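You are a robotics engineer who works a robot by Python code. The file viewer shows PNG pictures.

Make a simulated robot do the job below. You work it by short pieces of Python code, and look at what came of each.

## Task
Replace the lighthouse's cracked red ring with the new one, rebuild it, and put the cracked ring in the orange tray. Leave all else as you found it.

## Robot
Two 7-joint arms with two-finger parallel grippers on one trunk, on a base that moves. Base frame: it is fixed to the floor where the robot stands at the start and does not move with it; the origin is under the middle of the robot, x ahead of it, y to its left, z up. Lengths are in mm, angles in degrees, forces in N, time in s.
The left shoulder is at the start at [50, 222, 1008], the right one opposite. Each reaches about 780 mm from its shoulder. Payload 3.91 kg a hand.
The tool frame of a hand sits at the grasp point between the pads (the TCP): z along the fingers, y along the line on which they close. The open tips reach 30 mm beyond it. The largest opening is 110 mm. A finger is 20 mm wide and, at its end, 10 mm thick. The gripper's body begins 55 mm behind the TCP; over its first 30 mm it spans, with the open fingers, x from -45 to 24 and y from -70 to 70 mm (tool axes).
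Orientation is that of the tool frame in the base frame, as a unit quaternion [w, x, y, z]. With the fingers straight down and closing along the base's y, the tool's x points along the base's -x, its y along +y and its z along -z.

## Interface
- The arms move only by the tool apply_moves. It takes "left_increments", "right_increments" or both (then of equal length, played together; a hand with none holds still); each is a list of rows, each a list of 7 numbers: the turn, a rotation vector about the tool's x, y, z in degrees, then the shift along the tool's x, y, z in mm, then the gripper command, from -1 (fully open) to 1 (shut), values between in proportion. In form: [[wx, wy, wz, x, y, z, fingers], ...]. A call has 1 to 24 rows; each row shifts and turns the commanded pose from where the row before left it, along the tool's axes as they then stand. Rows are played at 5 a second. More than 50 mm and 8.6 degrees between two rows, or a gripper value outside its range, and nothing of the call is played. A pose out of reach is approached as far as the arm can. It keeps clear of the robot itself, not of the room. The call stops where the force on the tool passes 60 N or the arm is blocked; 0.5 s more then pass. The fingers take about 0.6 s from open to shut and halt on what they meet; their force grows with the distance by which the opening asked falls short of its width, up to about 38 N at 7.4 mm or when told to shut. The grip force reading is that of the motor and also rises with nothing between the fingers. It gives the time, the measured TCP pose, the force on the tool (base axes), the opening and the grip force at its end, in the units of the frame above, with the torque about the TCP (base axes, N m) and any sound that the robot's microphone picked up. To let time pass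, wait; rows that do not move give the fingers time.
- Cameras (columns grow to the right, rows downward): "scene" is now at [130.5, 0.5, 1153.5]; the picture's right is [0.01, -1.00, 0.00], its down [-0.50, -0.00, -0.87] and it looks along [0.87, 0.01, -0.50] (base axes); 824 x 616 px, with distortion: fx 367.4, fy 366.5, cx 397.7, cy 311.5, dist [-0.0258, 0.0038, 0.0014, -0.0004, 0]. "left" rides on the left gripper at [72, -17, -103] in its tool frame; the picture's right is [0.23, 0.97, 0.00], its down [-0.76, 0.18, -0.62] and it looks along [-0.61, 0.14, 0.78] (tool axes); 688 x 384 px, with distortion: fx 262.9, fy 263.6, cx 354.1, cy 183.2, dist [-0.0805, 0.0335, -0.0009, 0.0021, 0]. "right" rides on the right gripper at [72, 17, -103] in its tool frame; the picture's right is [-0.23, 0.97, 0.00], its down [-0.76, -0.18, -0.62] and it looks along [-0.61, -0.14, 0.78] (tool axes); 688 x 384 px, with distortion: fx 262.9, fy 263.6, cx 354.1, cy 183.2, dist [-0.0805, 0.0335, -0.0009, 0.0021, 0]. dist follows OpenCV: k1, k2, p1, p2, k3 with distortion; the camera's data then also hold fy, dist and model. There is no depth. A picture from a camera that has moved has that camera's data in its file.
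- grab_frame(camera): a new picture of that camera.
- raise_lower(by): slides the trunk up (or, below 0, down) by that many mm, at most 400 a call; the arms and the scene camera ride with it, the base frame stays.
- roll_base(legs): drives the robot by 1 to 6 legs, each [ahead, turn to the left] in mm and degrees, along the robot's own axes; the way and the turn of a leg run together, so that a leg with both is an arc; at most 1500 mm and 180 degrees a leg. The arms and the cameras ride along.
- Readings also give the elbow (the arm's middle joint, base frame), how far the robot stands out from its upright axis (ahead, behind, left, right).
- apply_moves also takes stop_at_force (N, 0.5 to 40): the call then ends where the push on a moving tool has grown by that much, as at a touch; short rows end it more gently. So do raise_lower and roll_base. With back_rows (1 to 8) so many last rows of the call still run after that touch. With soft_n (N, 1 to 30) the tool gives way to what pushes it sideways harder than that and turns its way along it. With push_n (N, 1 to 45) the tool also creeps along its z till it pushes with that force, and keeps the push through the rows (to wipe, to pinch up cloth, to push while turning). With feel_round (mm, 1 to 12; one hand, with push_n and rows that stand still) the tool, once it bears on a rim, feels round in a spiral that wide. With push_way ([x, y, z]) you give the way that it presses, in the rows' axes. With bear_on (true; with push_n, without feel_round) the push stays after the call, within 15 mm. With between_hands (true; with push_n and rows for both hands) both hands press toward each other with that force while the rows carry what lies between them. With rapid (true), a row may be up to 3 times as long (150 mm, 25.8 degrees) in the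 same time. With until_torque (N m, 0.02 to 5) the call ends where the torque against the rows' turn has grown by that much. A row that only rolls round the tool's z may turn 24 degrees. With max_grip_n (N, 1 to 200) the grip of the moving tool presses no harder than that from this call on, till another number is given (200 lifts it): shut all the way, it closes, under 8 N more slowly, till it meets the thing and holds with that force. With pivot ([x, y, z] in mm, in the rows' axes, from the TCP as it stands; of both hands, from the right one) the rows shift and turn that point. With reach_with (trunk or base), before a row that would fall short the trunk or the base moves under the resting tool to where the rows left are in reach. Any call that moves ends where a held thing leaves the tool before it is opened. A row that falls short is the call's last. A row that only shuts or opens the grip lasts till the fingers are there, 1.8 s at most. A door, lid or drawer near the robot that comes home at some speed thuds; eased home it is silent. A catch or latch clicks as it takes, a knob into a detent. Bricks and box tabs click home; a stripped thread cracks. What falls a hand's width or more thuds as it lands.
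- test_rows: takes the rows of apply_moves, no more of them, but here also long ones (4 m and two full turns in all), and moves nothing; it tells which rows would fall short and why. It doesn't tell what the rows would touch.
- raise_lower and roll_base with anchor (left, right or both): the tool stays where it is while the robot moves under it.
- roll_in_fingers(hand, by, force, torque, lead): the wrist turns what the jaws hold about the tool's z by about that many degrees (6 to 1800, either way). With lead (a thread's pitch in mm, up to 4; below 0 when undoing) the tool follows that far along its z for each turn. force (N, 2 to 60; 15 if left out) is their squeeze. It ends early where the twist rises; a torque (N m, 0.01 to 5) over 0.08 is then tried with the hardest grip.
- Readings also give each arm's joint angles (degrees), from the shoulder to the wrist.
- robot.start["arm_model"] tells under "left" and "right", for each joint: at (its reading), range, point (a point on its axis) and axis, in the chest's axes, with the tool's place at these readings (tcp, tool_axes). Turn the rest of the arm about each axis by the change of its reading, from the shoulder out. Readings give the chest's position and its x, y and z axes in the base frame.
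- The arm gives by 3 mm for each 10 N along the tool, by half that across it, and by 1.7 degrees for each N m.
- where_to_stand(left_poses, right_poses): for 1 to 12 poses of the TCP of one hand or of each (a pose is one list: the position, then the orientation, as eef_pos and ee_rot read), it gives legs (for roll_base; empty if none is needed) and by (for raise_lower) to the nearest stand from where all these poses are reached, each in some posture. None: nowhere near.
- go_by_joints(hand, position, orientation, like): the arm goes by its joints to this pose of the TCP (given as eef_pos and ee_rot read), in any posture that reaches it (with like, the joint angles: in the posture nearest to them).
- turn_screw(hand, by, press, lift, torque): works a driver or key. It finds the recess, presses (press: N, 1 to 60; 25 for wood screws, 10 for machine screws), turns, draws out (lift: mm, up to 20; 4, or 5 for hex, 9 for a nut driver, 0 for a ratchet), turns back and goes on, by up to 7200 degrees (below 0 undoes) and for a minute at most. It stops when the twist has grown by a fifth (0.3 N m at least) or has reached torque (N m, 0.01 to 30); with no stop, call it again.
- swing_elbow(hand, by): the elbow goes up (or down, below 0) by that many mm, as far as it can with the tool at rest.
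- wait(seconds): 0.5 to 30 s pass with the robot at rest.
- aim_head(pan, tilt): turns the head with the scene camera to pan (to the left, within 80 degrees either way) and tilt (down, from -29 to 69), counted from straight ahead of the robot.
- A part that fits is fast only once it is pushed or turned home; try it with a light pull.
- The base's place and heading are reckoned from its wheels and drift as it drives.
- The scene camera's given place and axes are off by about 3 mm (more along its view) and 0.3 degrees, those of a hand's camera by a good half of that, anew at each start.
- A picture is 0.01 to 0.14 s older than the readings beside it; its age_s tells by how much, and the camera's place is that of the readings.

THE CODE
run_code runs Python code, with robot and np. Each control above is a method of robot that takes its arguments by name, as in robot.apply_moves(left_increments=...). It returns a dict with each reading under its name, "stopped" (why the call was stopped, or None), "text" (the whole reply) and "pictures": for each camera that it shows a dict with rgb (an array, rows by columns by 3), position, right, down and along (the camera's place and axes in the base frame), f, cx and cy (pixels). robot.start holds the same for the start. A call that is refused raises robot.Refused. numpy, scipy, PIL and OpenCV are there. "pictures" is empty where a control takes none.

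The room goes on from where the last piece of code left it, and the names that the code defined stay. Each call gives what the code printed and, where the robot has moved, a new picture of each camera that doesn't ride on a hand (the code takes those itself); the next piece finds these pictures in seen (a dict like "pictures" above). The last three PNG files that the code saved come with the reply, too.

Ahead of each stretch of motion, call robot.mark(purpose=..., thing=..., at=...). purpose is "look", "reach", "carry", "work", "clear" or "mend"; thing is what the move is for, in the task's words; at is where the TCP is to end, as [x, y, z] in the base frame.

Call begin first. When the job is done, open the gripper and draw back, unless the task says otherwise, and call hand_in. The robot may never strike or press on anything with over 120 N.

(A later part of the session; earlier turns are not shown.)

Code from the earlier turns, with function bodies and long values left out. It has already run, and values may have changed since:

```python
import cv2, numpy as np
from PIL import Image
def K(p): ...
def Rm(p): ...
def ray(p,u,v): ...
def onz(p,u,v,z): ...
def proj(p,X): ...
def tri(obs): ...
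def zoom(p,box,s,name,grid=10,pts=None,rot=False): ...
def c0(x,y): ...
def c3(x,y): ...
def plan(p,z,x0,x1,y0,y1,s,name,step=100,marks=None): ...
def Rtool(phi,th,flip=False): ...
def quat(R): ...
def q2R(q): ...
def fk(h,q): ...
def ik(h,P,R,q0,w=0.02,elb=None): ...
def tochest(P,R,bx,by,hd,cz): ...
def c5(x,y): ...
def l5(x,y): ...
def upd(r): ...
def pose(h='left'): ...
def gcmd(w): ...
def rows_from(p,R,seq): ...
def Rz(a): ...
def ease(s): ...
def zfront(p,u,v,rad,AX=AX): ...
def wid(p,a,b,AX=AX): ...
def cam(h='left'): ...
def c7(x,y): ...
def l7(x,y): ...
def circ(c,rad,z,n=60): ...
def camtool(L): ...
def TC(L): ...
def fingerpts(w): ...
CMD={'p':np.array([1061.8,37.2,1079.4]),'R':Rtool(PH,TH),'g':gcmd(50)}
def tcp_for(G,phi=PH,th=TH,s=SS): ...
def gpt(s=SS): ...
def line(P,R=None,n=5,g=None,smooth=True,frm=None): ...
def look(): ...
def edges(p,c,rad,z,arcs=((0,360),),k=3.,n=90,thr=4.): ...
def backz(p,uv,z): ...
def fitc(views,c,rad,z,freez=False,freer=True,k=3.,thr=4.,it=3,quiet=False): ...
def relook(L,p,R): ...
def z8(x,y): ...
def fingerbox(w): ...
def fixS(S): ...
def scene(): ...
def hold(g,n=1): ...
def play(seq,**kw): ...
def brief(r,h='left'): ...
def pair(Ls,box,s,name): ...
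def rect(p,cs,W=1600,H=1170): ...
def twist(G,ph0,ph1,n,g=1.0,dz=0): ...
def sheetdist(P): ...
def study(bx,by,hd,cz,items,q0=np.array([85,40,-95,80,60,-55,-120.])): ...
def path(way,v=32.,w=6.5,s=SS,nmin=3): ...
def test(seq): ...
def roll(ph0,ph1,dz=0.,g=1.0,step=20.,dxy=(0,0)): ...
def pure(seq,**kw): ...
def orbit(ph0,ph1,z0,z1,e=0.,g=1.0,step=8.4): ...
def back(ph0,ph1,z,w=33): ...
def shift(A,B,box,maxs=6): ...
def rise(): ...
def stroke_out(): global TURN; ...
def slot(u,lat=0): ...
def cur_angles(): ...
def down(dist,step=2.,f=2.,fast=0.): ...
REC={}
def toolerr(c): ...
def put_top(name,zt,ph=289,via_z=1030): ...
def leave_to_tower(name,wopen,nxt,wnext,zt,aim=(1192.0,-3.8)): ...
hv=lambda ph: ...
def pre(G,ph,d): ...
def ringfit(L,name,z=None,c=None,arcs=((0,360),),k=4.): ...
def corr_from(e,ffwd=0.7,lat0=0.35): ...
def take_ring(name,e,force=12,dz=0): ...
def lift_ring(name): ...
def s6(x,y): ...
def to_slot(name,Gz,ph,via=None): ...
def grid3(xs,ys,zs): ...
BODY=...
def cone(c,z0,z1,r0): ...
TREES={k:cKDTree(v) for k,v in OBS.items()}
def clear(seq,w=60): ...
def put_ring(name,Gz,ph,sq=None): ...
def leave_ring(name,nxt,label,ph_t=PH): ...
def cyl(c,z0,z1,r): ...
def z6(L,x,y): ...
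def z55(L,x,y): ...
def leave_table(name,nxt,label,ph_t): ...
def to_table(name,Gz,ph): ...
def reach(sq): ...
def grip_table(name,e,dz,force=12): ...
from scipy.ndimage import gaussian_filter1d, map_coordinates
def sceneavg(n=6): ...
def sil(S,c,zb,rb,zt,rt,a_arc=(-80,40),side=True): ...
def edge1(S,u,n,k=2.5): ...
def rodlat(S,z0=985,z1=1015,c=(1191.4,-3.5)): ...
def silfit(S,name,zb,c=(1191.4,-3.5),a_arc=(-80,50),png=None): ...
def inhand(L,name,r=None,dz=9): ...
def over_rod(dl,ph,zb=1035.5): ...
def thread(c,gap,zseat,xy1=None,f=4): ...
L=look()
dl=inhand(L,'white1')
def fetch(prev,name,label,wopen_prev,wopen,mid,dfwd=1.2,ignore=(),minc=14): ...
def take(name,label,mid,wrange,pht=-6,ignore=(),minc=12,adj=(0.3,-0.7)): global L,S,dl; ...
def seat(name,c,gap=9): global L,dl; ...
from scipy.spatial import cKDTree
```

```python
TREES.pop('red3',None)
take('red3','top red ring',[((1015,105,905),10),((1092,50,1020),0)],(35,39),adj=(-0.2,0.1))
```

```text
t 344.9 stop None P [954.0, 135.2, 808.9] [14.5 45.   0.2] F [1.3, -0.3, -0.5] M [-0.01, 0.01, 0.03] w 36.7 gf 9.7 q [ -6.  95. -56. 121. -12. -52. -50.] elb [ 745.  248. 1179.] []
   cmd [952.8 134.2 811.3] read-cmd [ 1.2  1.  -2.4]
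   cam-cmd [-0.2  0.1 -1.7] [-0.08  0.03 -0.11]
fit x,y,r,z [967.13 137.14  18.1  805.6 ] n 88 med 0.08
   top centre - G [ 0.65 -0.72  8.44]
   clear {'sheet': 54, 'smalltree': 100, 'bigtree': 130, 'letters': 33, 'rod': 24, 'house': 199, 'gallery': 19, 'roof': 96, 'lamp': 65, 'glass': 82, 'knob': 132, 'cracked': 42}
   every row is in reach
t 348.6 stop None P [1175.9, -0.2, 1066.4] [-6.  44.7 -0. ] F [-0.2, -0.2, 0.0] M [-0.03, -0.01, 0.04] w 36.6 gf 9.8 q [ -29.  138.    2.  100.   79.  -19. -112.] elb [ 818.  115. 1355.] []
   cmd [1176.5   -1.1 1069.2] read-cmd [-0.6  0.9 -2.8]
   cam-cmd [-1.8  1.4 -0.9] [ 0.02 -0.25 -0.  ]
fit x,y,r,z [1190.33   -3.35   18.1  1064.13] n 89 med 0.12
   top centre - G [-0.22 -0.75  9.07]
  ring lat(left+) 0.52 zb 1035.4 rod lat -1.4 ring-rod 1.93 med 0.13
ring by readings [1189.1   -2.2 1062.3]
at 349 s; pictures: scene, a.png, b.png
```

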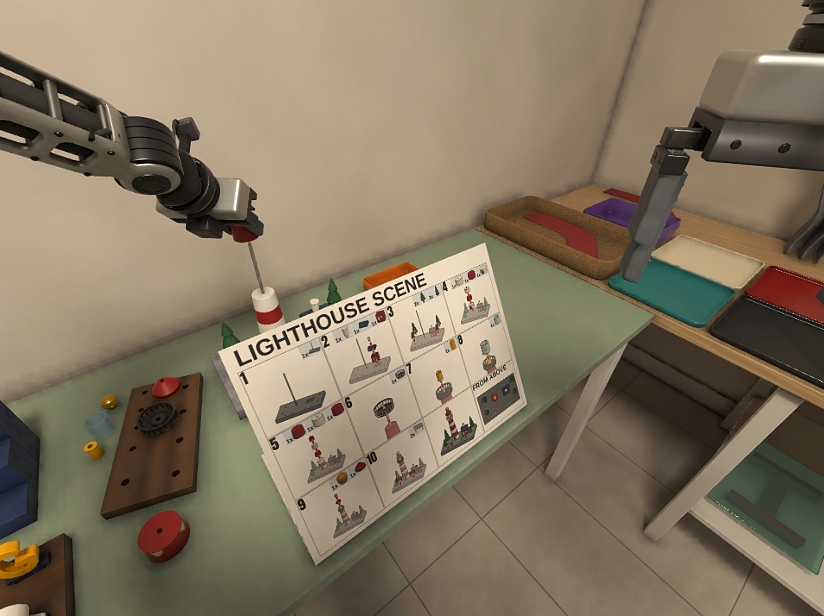

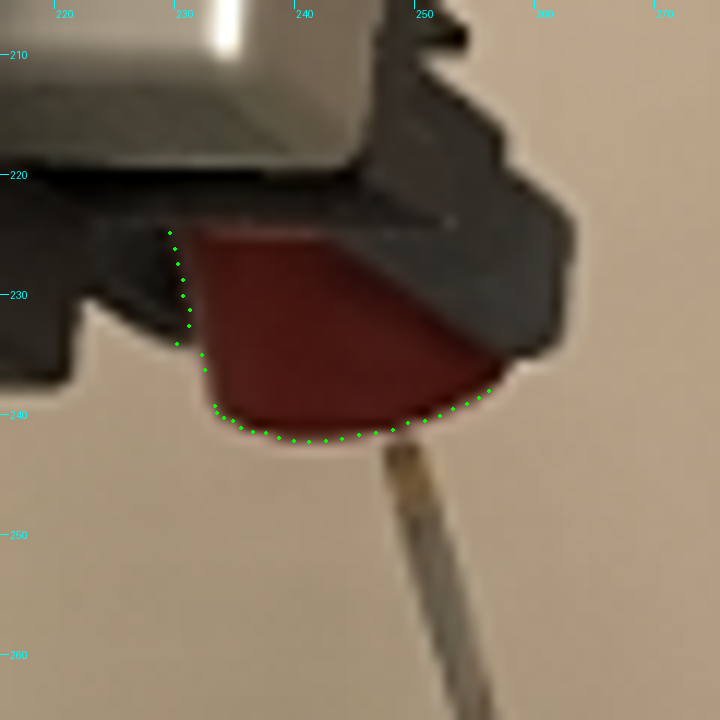

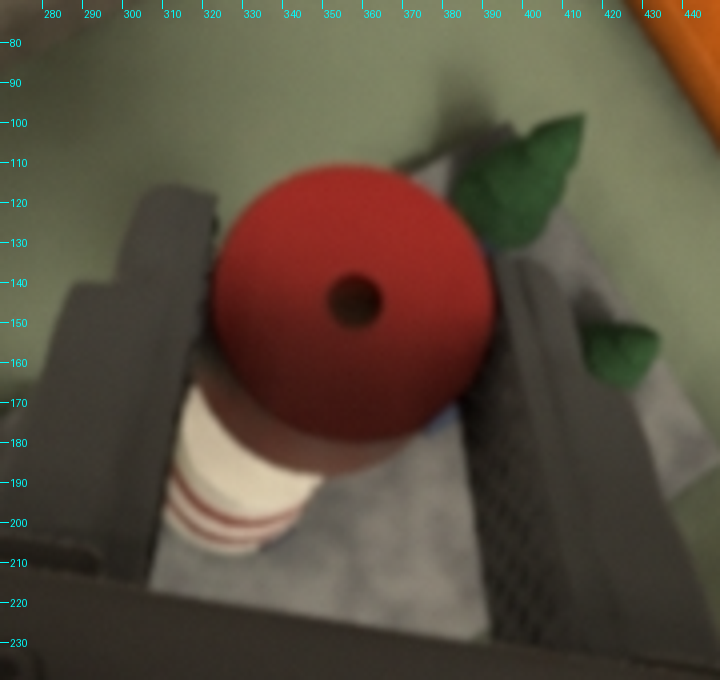

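```python
top=gpt()+CMD['R']@dl
xb,Eb=fitc([(L,((140,200),))],top[:2],20.4,top[2]-28,freer=False,k=3)
print('bottom-top',(xb[:2]-top[:2]).round(2))
Lr=REC['red3']['Lup']; Gr=REC['red3']['up']+20*Rtool(-15,45)[:,2]
xt,_=fitc([(Lr,((0,360),))],Gr[:2],18.1,Gr[2]+9,freez=True,freer=False,k=5)
xb2,_=fitc([(Lr,((131,191),))],xt[:2],20.4,xt[3]-28,freer=False,k=3); print('ref bottom-top',(xb2[:2]-xt[:2]).round(2))
zoom(L,(300,100,420,210),7,'b.png',pts=Eb[0])
```

```text
fit x,y,r,z [1190.89   -3.43   20.4  1036.13] n 15 med 0.06
bottom-top [ 0.56 -0.08]
fit x,y,r,z [1191.63   -3.89   18.1  1062.48] n 90 med 0.14
fit x,y,r,z [1192.14   -4.26   20.4  1034.48] n 15 med 0.05
ref bottom-top [ 0.51 -0.37]
at 349 s; pictures: b.png
```

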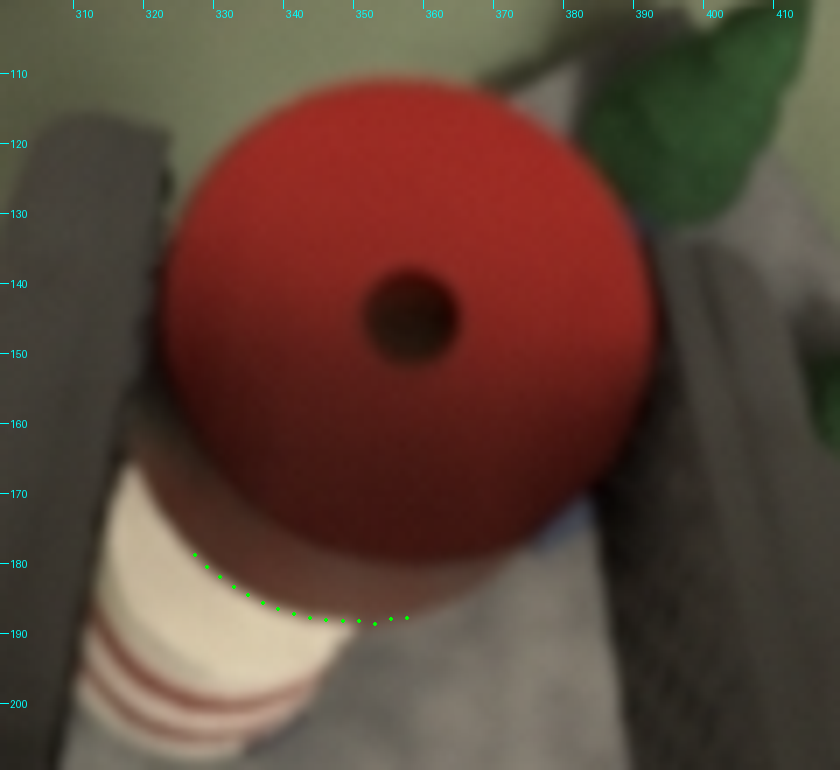

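```python
r=seat('red3',[1.5,-1.2],gap=10)
pair([REC['lamp']['Lopen']],(0,0,688,384),2,'a.png'); pair([REC['gallery']['Lup']],(0,0,688,384),2,'c.png')
```

```text
t 355.1 stop stopped in row 20 (left hand): the force on the tool changed by as much as was asked; the commanded pose now lies on the row's line, as far along as the tool got P [1177.6, -1.1, 955.5] [-6.1 45.   0.1] F [-0.4, -0.5, 0.4] M [-0.02, -0.02, -0.03] w 36.6 gf 9.3 q [-52. 125.  18.  98.  46. -26. -92.] elb [ 858.  148. 1262.] []
   STOPPED cmd [1177.2   -1.2  955.4]
   cam-cmd [ 0.7  0.9 -0.1] [-0.07  0.01 -0.07]
fit x,y,r,z [1191.19   -3.5    18.1   949.91] n 85 med 0.12
   top centre - G [-0.03 -0.85  8.66]
expected seat 957.7661354655387
at 355 s; pictures: scene, b.png, a.png, c.png
```

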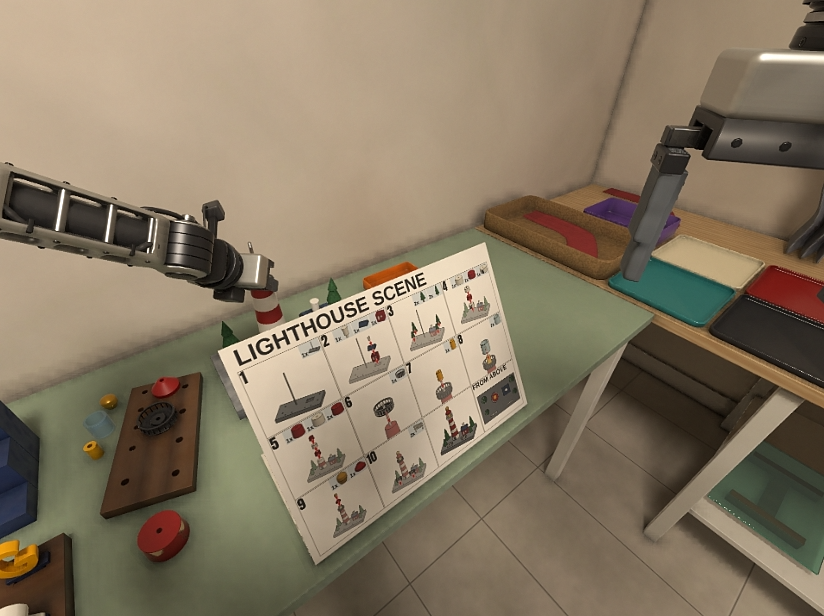

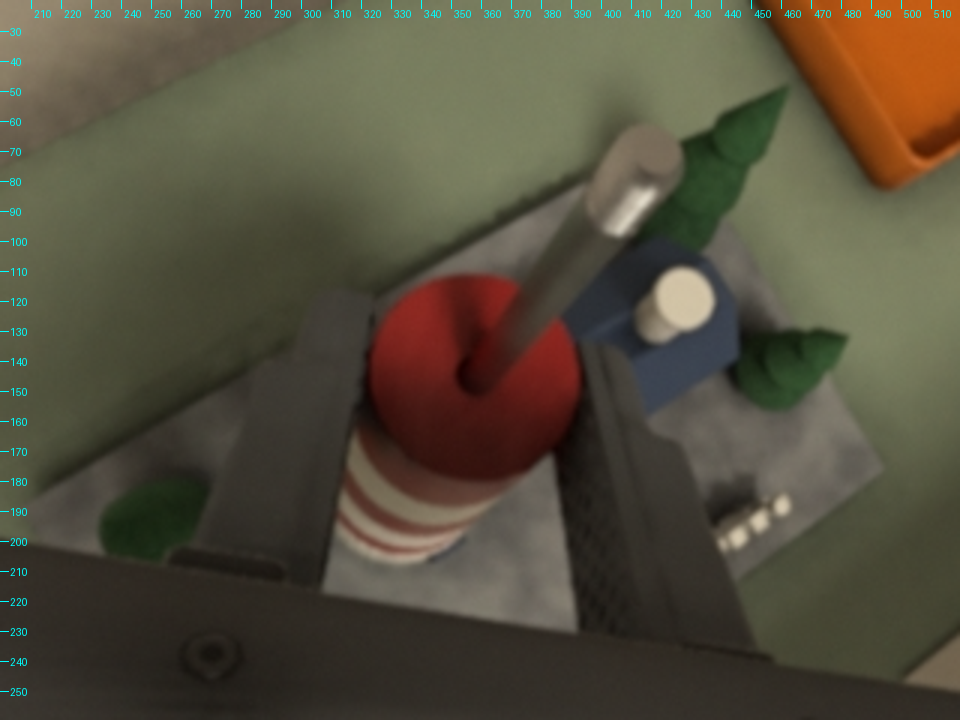

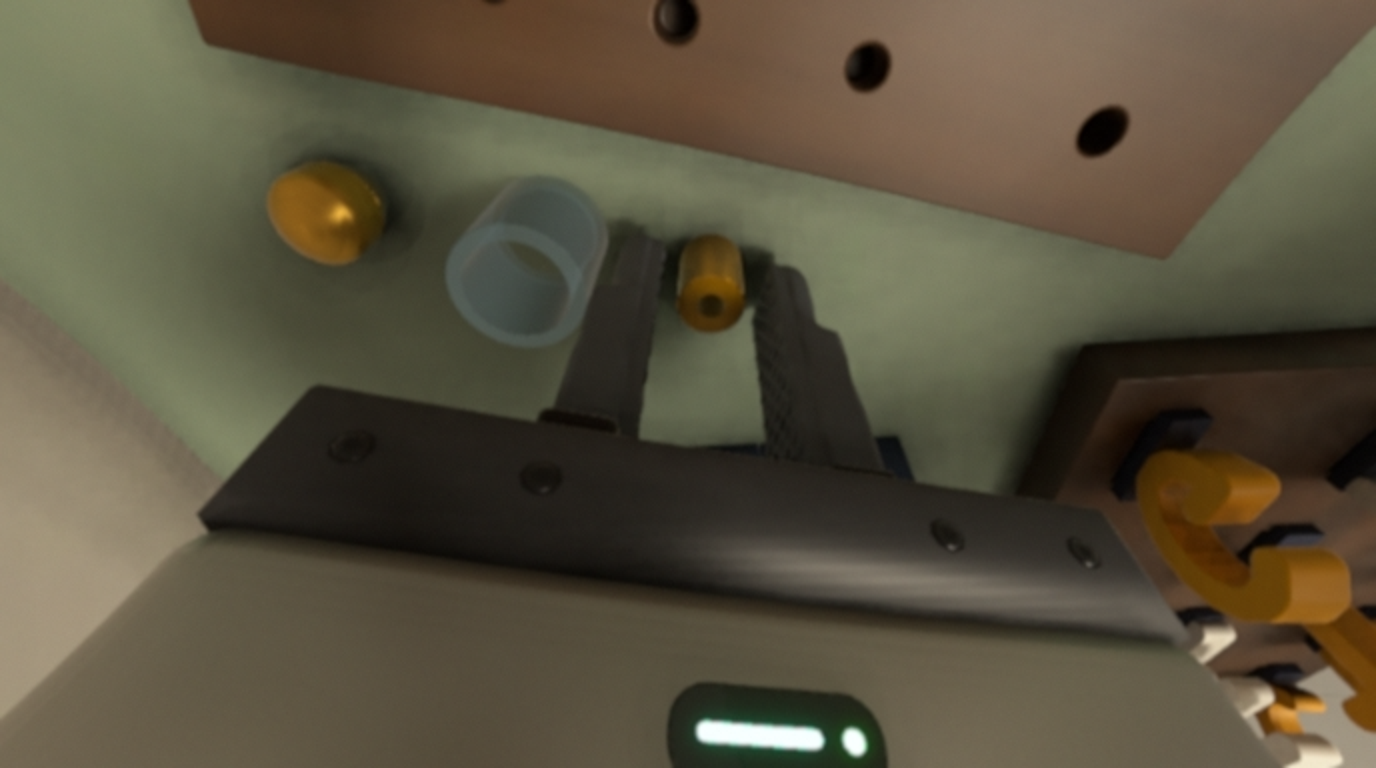

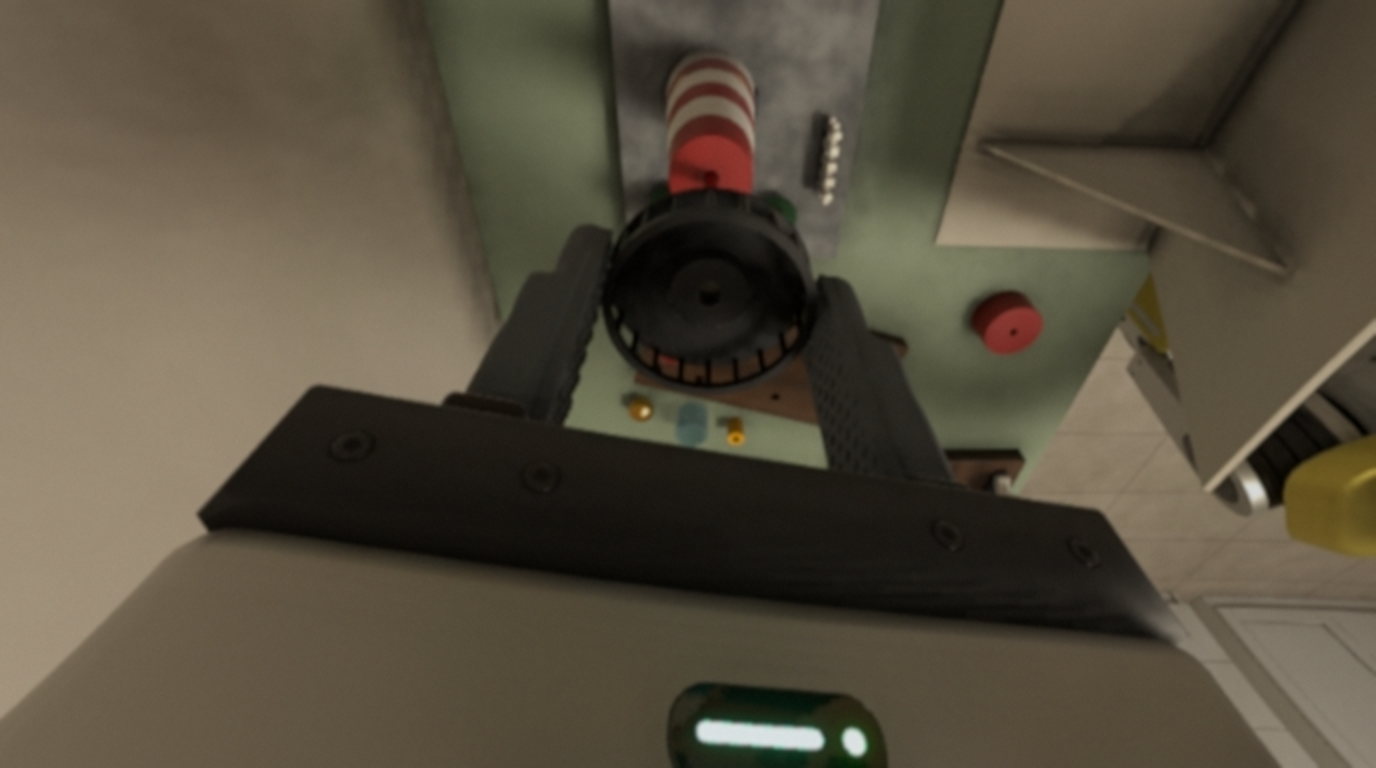

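```python
S=sceneavg(); zoom(S,(0,360,220,600),4,'a.png',grid=20)
Lq=REC['lamp']['Lopen']
for uv in ((449,219),(350,224),(456,238)): print(onz(Lq,*uv,761).round())
pair([REC['knob']['Lopen']],(0,0,688,384),2,'b.png')
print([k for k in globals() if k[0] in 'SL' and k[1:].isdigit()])
```

```text
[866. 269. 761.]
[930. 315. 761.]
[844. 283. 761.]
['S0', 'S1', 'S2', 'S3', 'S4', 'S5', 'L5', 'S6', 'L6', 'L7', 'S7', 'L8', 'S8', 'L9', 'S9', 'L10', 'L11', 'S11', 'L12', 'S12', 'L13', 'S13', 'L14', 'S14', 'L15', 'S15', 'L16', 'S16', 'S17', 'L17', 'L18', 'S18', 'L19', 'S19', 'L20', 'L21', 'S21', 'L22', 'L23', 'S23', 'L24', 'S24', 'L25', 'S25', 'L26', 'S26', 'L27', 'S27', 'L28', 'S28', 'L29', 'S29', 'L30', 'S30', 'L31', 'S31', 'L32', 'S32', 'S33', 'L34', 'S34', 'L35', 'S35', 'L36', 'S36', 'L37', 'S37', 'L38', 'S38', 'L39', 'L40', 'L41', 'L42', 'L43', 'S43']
at 355 s; pictures: a.png, b.png
```

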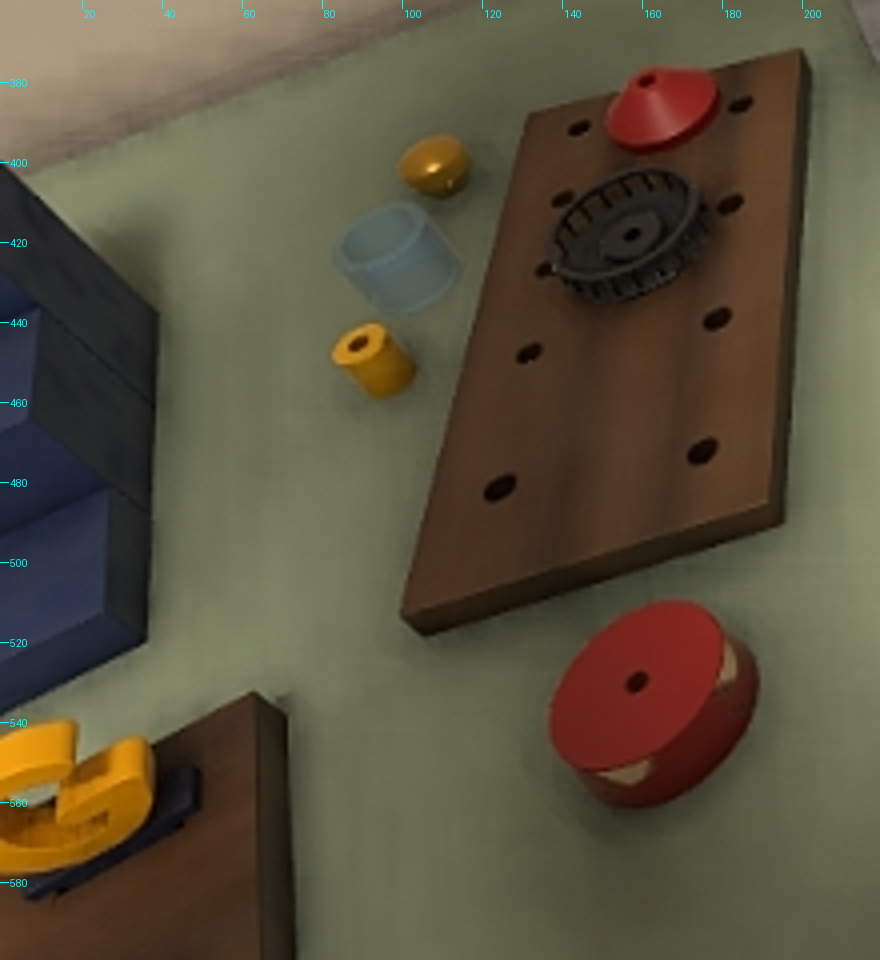

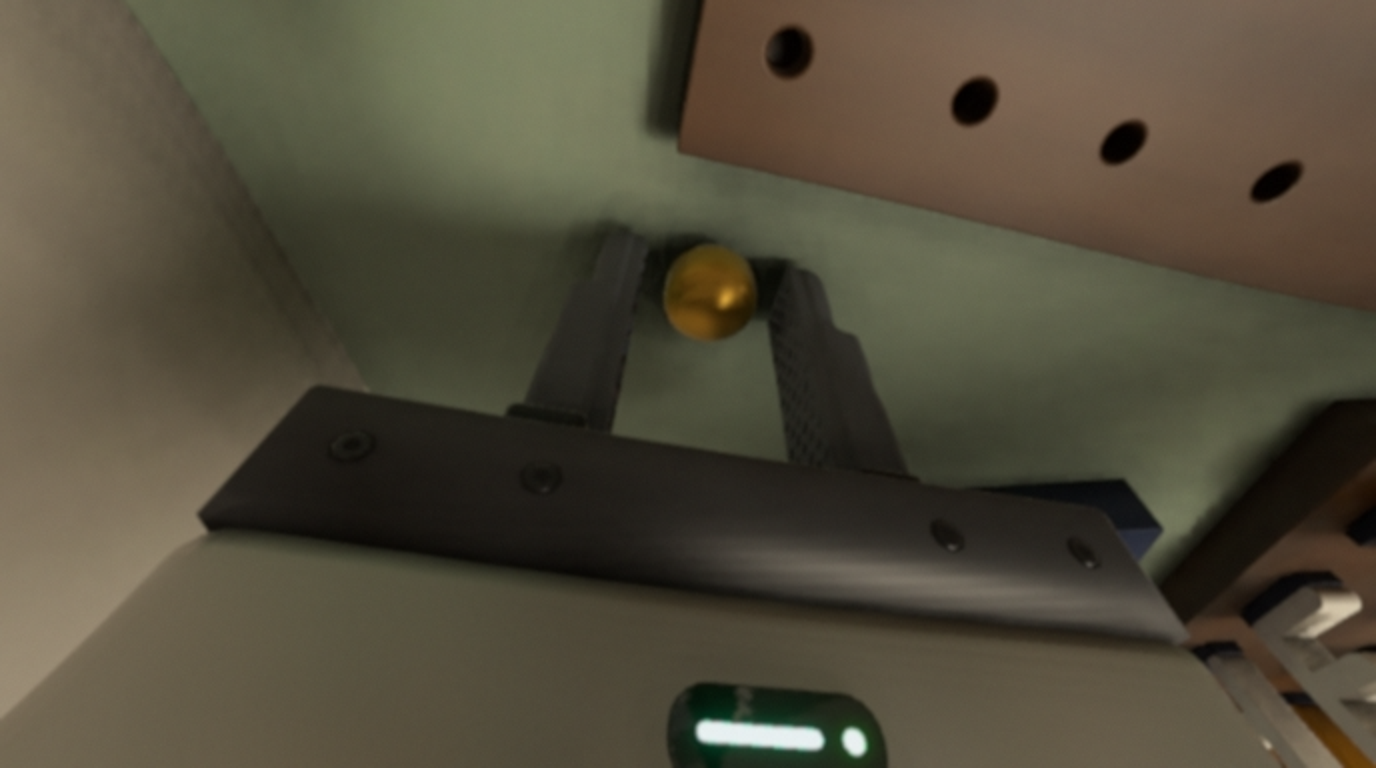

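```python
A=onz(S,36,520,761);B=onz(S,39,438,761);print(A.round(),B.round())
def height(S,base,u,v):
    o,d=ray(S,u,v); t=((base[:2]-o[:2])@d[:2])/(d[:2]@d[:2]); return (o+t*d).round()
print(height(S,B,0,400), height(S,onz(S,38,461,761),9,437), height(S,onz(S,37,489,761),26,481))
dd=(B-A)[:2]/np.linalg.norm((B-A)[:2]); nn=np.array([dd[1],-dd[0]])
for nm in ('lamp','glass','knob'): print(nm,((REC[nm]['put'][:2]-A[:2])@nn).round(),((REC[nm]['put'][:2]-A[:2])@dd).round(), np.linalg.norm(B-A).round())
print(BODY.min(0),BODY.max(0)); 
for z0 in np.unique(BODY[:,2].round())[::-1][:40]:
    m=BODY[BODY[:,2].round()==z0]; print(z0,m[:,:2].min(0),m[:,:2].max(0))
```

```text
[867. 264. 761.] [998. 359. 761.]
[999. 359. 861.] [955. 329. 830.] [910. 296. 786.]
lamp 76.0 73.0 162.0
glass 90.0 119.0 162.0
knob 106.0 171.0 162.0
[ -45.  -70. -230.] [ 90.  70. -55.]
-55.0 [-45. -70.] [24. 70.]
-65.0 [-45. -24.] [-45.  24.]
-70.0 [-24. -70.] [24. 70.]
-75.0 [-45. -24.] [-45.  24.]
-85.0 [-45. -70.] [24. 70.]
-90.0 [ 55. -35.] [90.  0.]
-95.0 [-45. -24.] [-45.  24.]
-100.0 [-24. -70.] [24. 70.]
-105.0 [-45. -24.] [-45.  24.]
-115.0 [-45. -70.] [44. 70.]
-131.0 [-43.05397342 -43.74810067] [44.         43.76285428]
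-135.0 [ 55. -35.] [90.  0.]
-148.0 [-43.05397342 -43.74810067] [44.         43.76285428]
-164.0 [-43.05397342 -43.74810067] [44.         43.76285428]
-181.0 [-43.05397342 -43.74810067] [44.         43.76285428]
-197.0 [-43.05397342 -43.74810067] [44.         43.76285428]
-214.0 [-43.05397342 -43.74810067] [44.         43.76285428]
-230.0 [-43.05397342 -43.74810067] [44.         43.76285428]
at 355 s; pictures: none, as the robot has not moved
```

```python
TREES['stand']=cKDTree(np.array([np.r_[A[:2]+dd*t-nn*s,z] for t in np.arange(0,165,8) for s in (0,20,50) for z in np.linspace(761,[796,832,870][min(2,int(t//53))],8)]))
TREES['tower']=cKDTree(cyl((1191.3,-3.5),812,951,20))
G=gpt(); g0=gcmd(52); g=gcmd(70)
Gg=np.array([1021.6,157,811.5-20])
way=[(pre(G,-6,55),-6,45,g0),((1090,55,960),15,62,g),((1030,140,880),46,85,g),(Gg+[0,0,32],55,90,g),(Gg,55,90,g)]
g_old=CMD['g']; CMD['g']=g0
sq=path(way,v=30); CMD['g']=g_old
res=clear(sq,60); ok=reach(sq); print(len(sq))
if ok and min(v for k,v in res.items() if k not in ('gallery','tower'))>=14:
    robot.mark(purpose='clear',thing='top red ring, seated',at=[float(a) for a in CMD['p']])
    r=play(hold(g0,2))
    robot.mark(purpose='reach',thing='gallery',at=[float(a) for a in sq[-1][0]])
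    r=play(sq[:-2]); CMD['ph']=55
    L=look(); zoom(L,(200,20,520,260),3,'b.png',pts=proj(L,circ(Gg,28.4,796)))
```

```text
clear {'sheet': 72, 'smalltree': 76, 'bigtree': 69, 'letters': 126, 'rod': 30, 'house': 91, 'gallery': 3, 'roof': 28, 'lamp': 50, 'glass': 57, 'knob': 104, 'cracked': 142, 'stand': 109, 'tower': 10}
   every row is in reach
19
t 355.9 stop None P [1178.8, 1.9, 955.5] [-6.3 45.   0.2] F [-0.3, 0.0, 0.4] M [-0.04, 0.02, -0.01] w 51.7 gf 0.1 q [-51. 125.  18.  98.  46. -26. -92.] elb [ 858.  148. 1262.] []
   cmd [1177.2   -1.2  955.4] read-cmd [1.6 3.1 0.1]
t 359.8 stop None P [1022.4, 156.5, 838.7] [ 0. 90.  0.] F [0.3, 0.5, -1.2] M [0.03, 0.0, 0.0] w 69.9 gf 0.1 q [ -49.  108.    7.   88.  107.  -48. -106.] elb [ 809.  211. 1213.] []
   cmd [1021.6  157.   840.5] read-cmd [ 0.8 -0.5 -1.8]
   cam-cmd [-0.9 -0.5 -2. ] [ 0.13  0.09 -0.11]
at 360 s; pictures: scene, b.png
```

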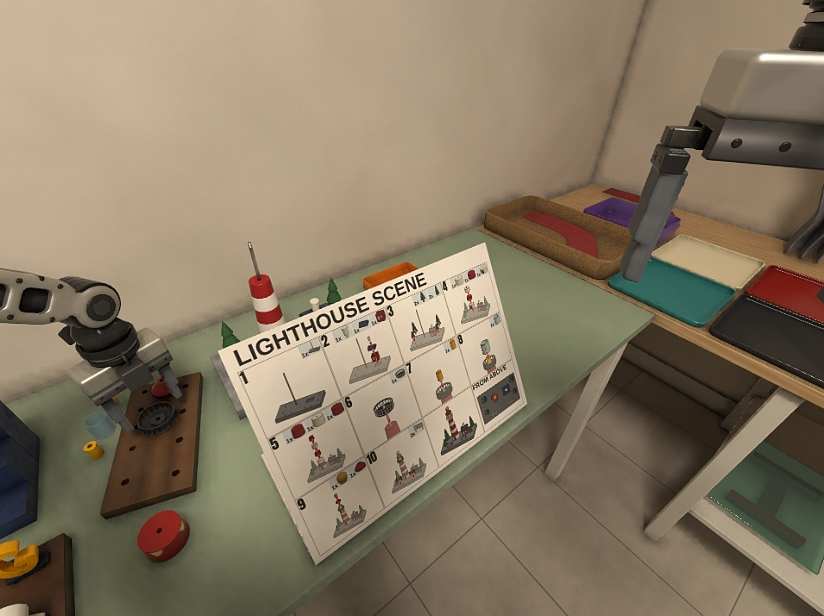

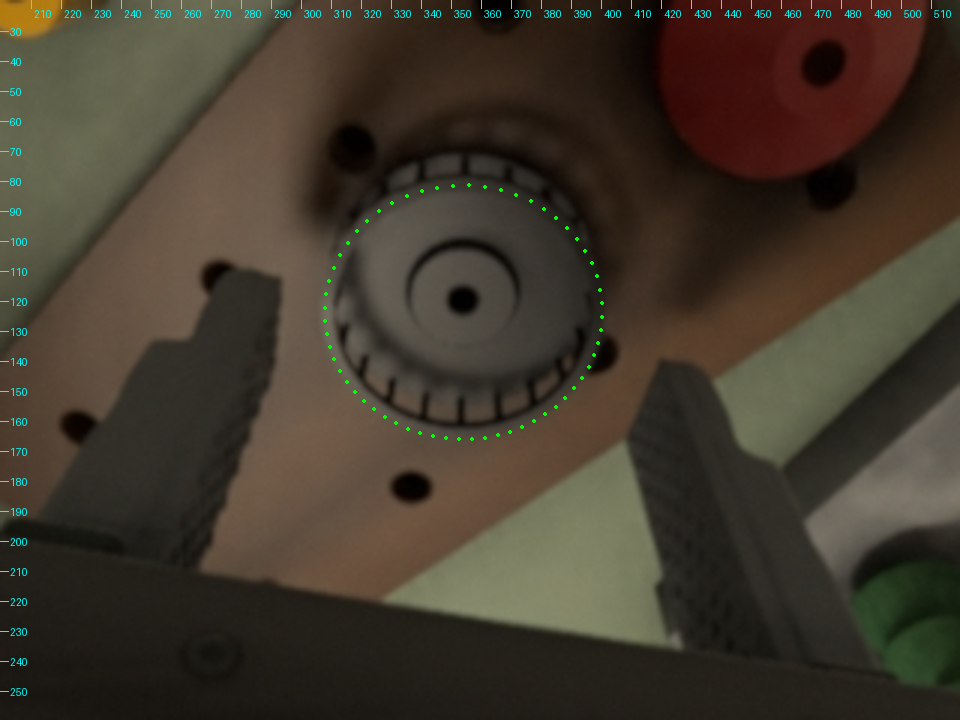

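```python
x,E=fitc([(L,((0,360),))],Gg[:2],3.5,792.5,k=3)
d=x[:2]-CMD['p'][:2]; yv=CMD['R'][:2,1]; xv=CMD['R'][:2,0]; print('fwd,lat',d@xv,d@yv)
c=yv*(d@yv-0.35)+xv*np.clip(d@xv,-1.5,1.5)*0.4
P=np.r_[CMD['p'][:2]+c,812.8]
r=play(line(P,n=3)+[(P,CMD['R'],1.0)],max_grip_n=12)
L=look()
def tdfit(L,P,R,r,dz,arcs=((0,360),),k=3,freez=False,freer=True):
    x,E=fitc([(L,arcs)],P[:2],r,P[2]+dz,k=k,freez=freez,freer=freer); d=R.T@np.r_[x[:2]-P[:2],x[3]-P[2]]; print('    tool x,y,z',d.round(2)); return d,E[0]
dh,E=tdfit(L,CMD['p'],CMD['R'],3.5,-21)
Lr=REC['gallery']['Lup']; dr,Er=tdfit(Lr,REC['gallery']['up'],Rtool(294,90),3.5,-21,k=3)
pair([L,Lr],(290,85,420,205),5.5,'b.png')
```

```text
fit x,y,r,z [1022.96  160.58    3.09  792.5 ] n 90 med 0.03
fwd,lat 3.707500223561862 -0.9391496992418144
t 362.0 stop None P [1020.1, 158.9, 810.9] [-62.6  89.8   0.2] F [0.1, -0.7, -0.3] M [-0.02, -0.01, 0.01] w 57.1 gf 10.4 q [ -59.  109.   12.   85.  110.  -44. -108.] elb [ 818.  204. 1204.] []
   cmd [1020.9  158.2  812.8] read-cmd [-0.8  0.7 -1.9]
   cam-cmd [-0.1  0.6 -0.1] [-0.26  0.05 -0.09]
fit x,y,r,z [1022.36  160.46    3.16  791.8 ] n 90 med 0.03
    tool x,y,z [ 2.67 -0.07 21.  ]
fit x,y,r,z [1192.     -3.38    2.59 1048.5 ] n 90 med 0.12
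    tool x,y,z [-0.45  0.24 21.  ]
at 362 s; pictures: scene, b.png
```

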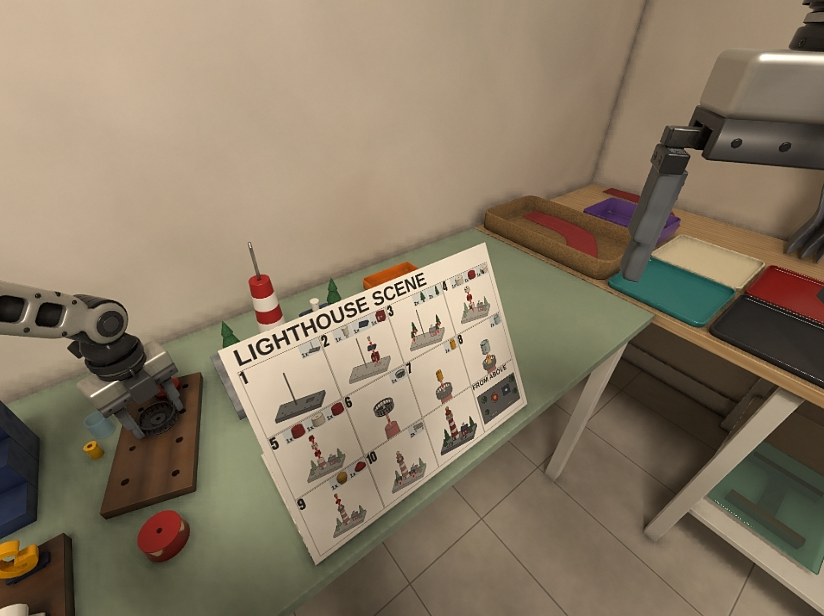

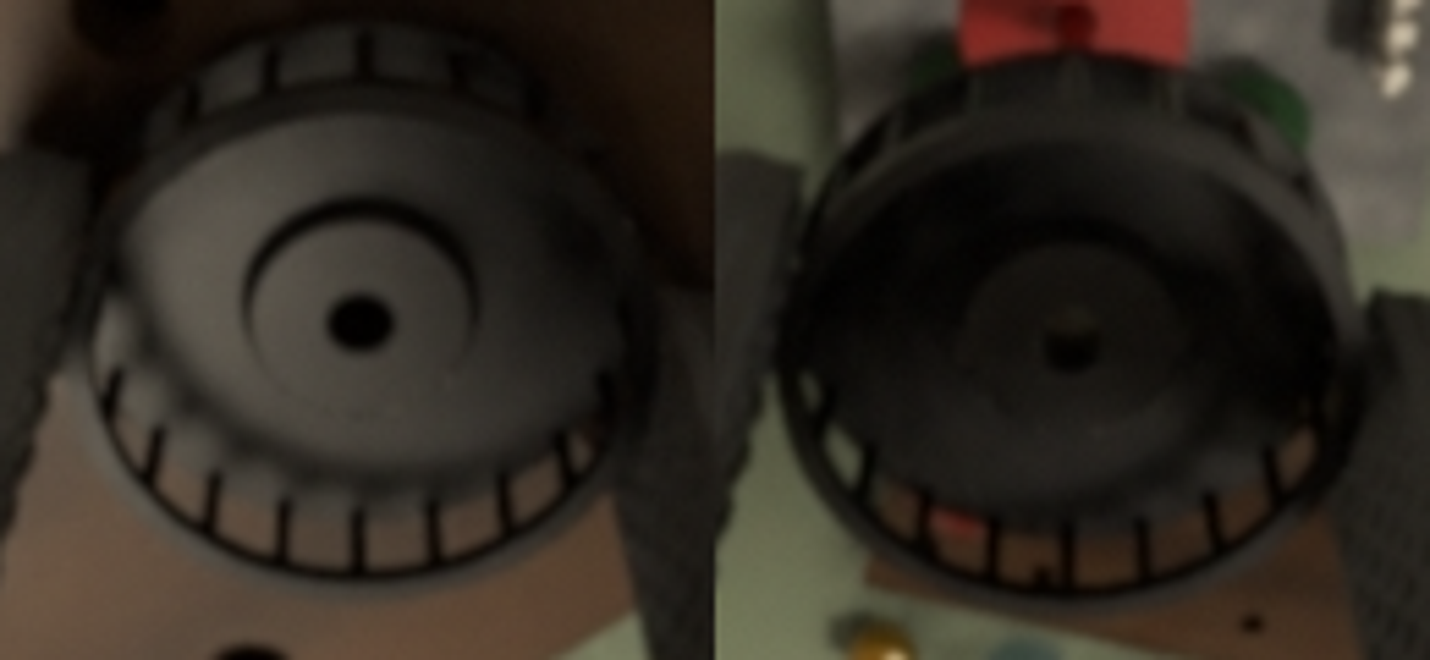

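```python
TREES.pop('gallery',None)
Rt=Rtool(114,90); off=np.array([1.7,0.1,0])
Pt=np.r_[np.array([1191.2,-3.6])-(Rt@off)[:2],1069.5]; P=CMD['p'].copy()
way=[(P+[0,0,40],56,90,None),((1060,105,960),78,90,None),((1120,52,1060),100,90,None),((1160,18,1078),110,90,None),(Pt,114,90,None)]
sq=path(way,v=32,s=0); res=clear(sq,57); ok=reach(sq); print(len(sq))
if ok and min(res.values())>=12:
    robot.mark(purpose='carry',thing='gallery onto the rod',at=[float(a) for a in Pt])
    r=play(sq); CMD['ph']=114
    L=look(); S=sceneavg()
    u0,v0=proj(S,[1191.4,-3.5,1035])[0].astype(int); zoom(S,(u0-30,v0-30,u0+30,v0+30),12,'a.png'); zoom(L,(280,10,430,210),5,'b.png')
```

```text
clear {'sheet': 138, 'smalltree': 79, 'bigtree': 86, 'letters': 125, 'rod': 28, 'house': 199, 'roof': 27, 'lamp': 49, 'glass': 57, 'knob': 103, 'cracked': 144, 'stand': 110, 'tower': 83}
   every row is in reach
16
t 365.7 stop None P [1193.8, -4.9, 1067.9] [ 0. 90.  0.] F [0.2, 0.1, 0.9] M [0.0, 0.02, -0.01] w 57.0 gf 10.8 q [-62. 146.  35.  42. 134. -84. -53.] elb [ 907.   45. 1271.] []
   cmd [1191.8   -5.2 1069.5] read-cmd [ 2.   0.3 -1.6]
   cam-cmd [ 0.3 -0.3 -0.6] [-0.03  0.04  0.01]
at 366 s; pictures: scene, a.png, b.png
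```

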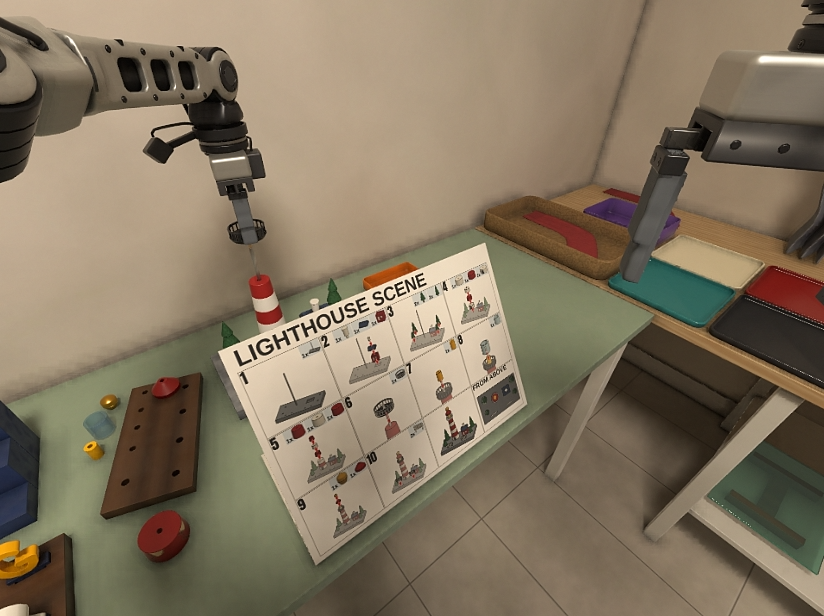

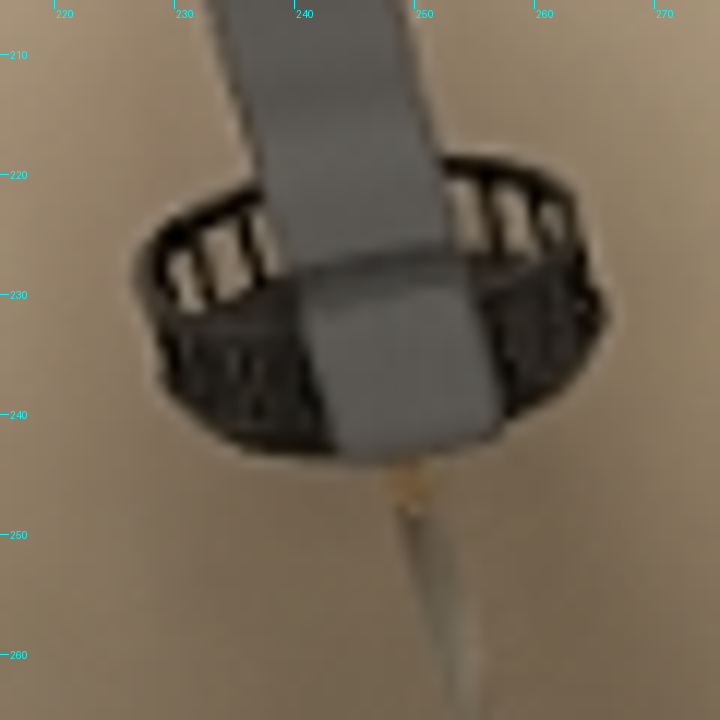

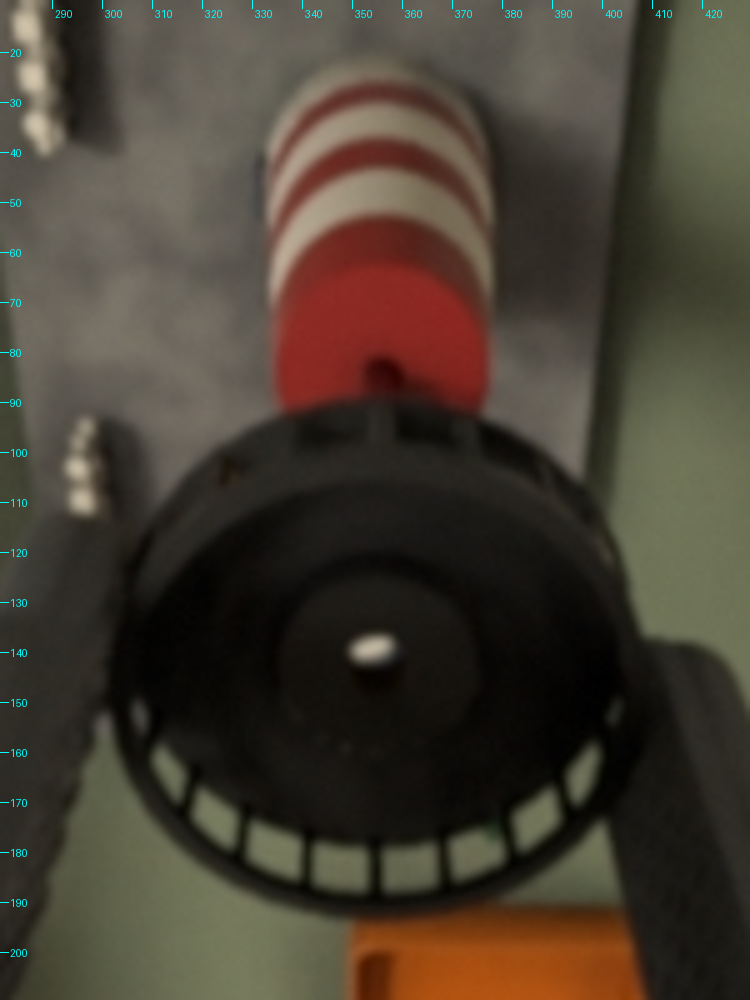

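```python
def rect(S,z0,z1,hw=40,c=(1191.4,-3.5),res=.25):
    o=np.array(S['position']); d=np.array(c)-o[:2]; d/=np.linalg.norm(d); l=np.array([-d[1],d[0]])
    ss=np.arange(hw,-hw-.01,-res); zz=np.arange(z1,z0,-res); SSs,ZZ=np.meshgrid(ss,zz)
    q=proj(S,np.c_[np.array(c)+SSs.ravel()[:,None]*l,ZZ.ravel()])
    im=np.stack([map_coordinates(S['rgb'][...,ch].astype(float),[q[:,1],q[:,0]],order=3) for ch in range(3)],-1).reshape(*ZZ.shape,3)
    return im,ss,zz
def symc(S,z0,z1,r0,r1,rng=5):
    im,ss,zz=rect(S,z0,z1,hw=r1+rng+1); from scipy.ndimage import gaussian_filter1d as gf
    gx=gf(im,2,axis=1,order=1); best=[]
    cs=np.arange(-rng,rng+.01,.125); rr=np.arange(r0,r1,.25)
    for c in cs:
        ia=(ss[0]-(c+rr))/.25; ib=(ss[0]-(c-rr))/.25
        def samp(ix): i=np.floor(ix).astype(int); f=(ix-i)[None,:,None]; return gx[:,i]*(1-f)+gx[:,i+1]*f
        a=samp(ia);b=-samp(ib); best.append((a*b).sum()/np.sqrt((a*a).sum()*(b*b).sum()))
    i=int(np.argmax(best)); return round(float(cs[i]),2),round(float(best[i]),2)
def rectpng(Ss,z0,z1,name,hw=40,s=2):
    ims=[]
    for S_ in Ss:
        im,ss,zz=rect(S_,z0,z1,hw); im=np.clip(im,0,255).astype('u1'); im=cv2.resize(im,None,fx=s,fy=s)
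        for z in range(int(z0)//10*10+10,int(z1),10): Y=int((z1-z)*4*s); cv2.line(im,(0,Y),(10,Y),(0,255,255)); cv2.putText(im,str(z),(12,Y+4),0,.4,(0,255,255))
        X=int((hw+1.47)*4*s); im[::6,X]=(0,255,0); ims.append(im)
    Image.fromarray(np.concatenate(ims,1)).save(name)
rectpng([REC['gallery']['Sup'],S],930,1075,'a.png',s=1.6)
for S_ in (REC['gallery']['Sup'],S): print('gallery',symc(S_,1024,1062,16,33),'red3',symc(S_,925,945,12,25),'rod',symc(S_,975,1010,0,6))
Lg=L
dt,E1=tdfit(L,CMD['p'],CMD['R'],18.1,951-CMD['p'][2],arcs=((10,220),),freer=False)
x,E=fitc([(L,((10,220),))],(1191.3,-3.5),18.1,951,freer=False,freez=True)
dh2,E2=tdfit(L,CMD['p'],CMD['R'],28.4,-17,arcs=((235,350),),freer=False)
dt,E1r=tdfit(Lr,REC['gallery']['up'],Rtool(294,90),18.1,951-1069.5,arcs=((190,400),),freer=False)
dh2,E2r=tdfit(Lr,REC['gallery']['up'],Rtool(294,90),28.4,-17,arcs=((55,170),),freer=False)
zoom(L,(280,10,430,210),5,'b.png',pts=np.r_[E1,E2])
```

```text
gallery (0.25, 0.5) red3 (-1.75, 0.97) rod (-1.38, 0.74)
gallery (-2.12, 0.39) red3 (-1.0, 0.96) rod (0.25, 0.47)
fit x,y,r,z [1191.69   -2.38   18.1   951.  ] n 50 med 0.16
    tool x,y,z [  2.61   1.04 118.5 ]
fit x,y,r,z [1192.12   -2.76   18.1   948.57] n 50 med 0.11
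fit x,y,r,z [1192.94   -5.93   28.4  1052.5 ] n 29 med 0.1
    tool x,y,z [-1.13  0.74 17.  ]
fit x,y,r,z [1190.91   -3.06   18.1   951.  ] n 51 med 0.2
    tool x,y,z [ -1.19   1.1  118.5 ]
fit x,y,r,z [1192.     -2.61   28.4  1052.5 ] n 28 med 0.16
    tool x,y,z [-1.16 -0.08 17.  ]
at 366 s; pictures: a.png, b.png
```

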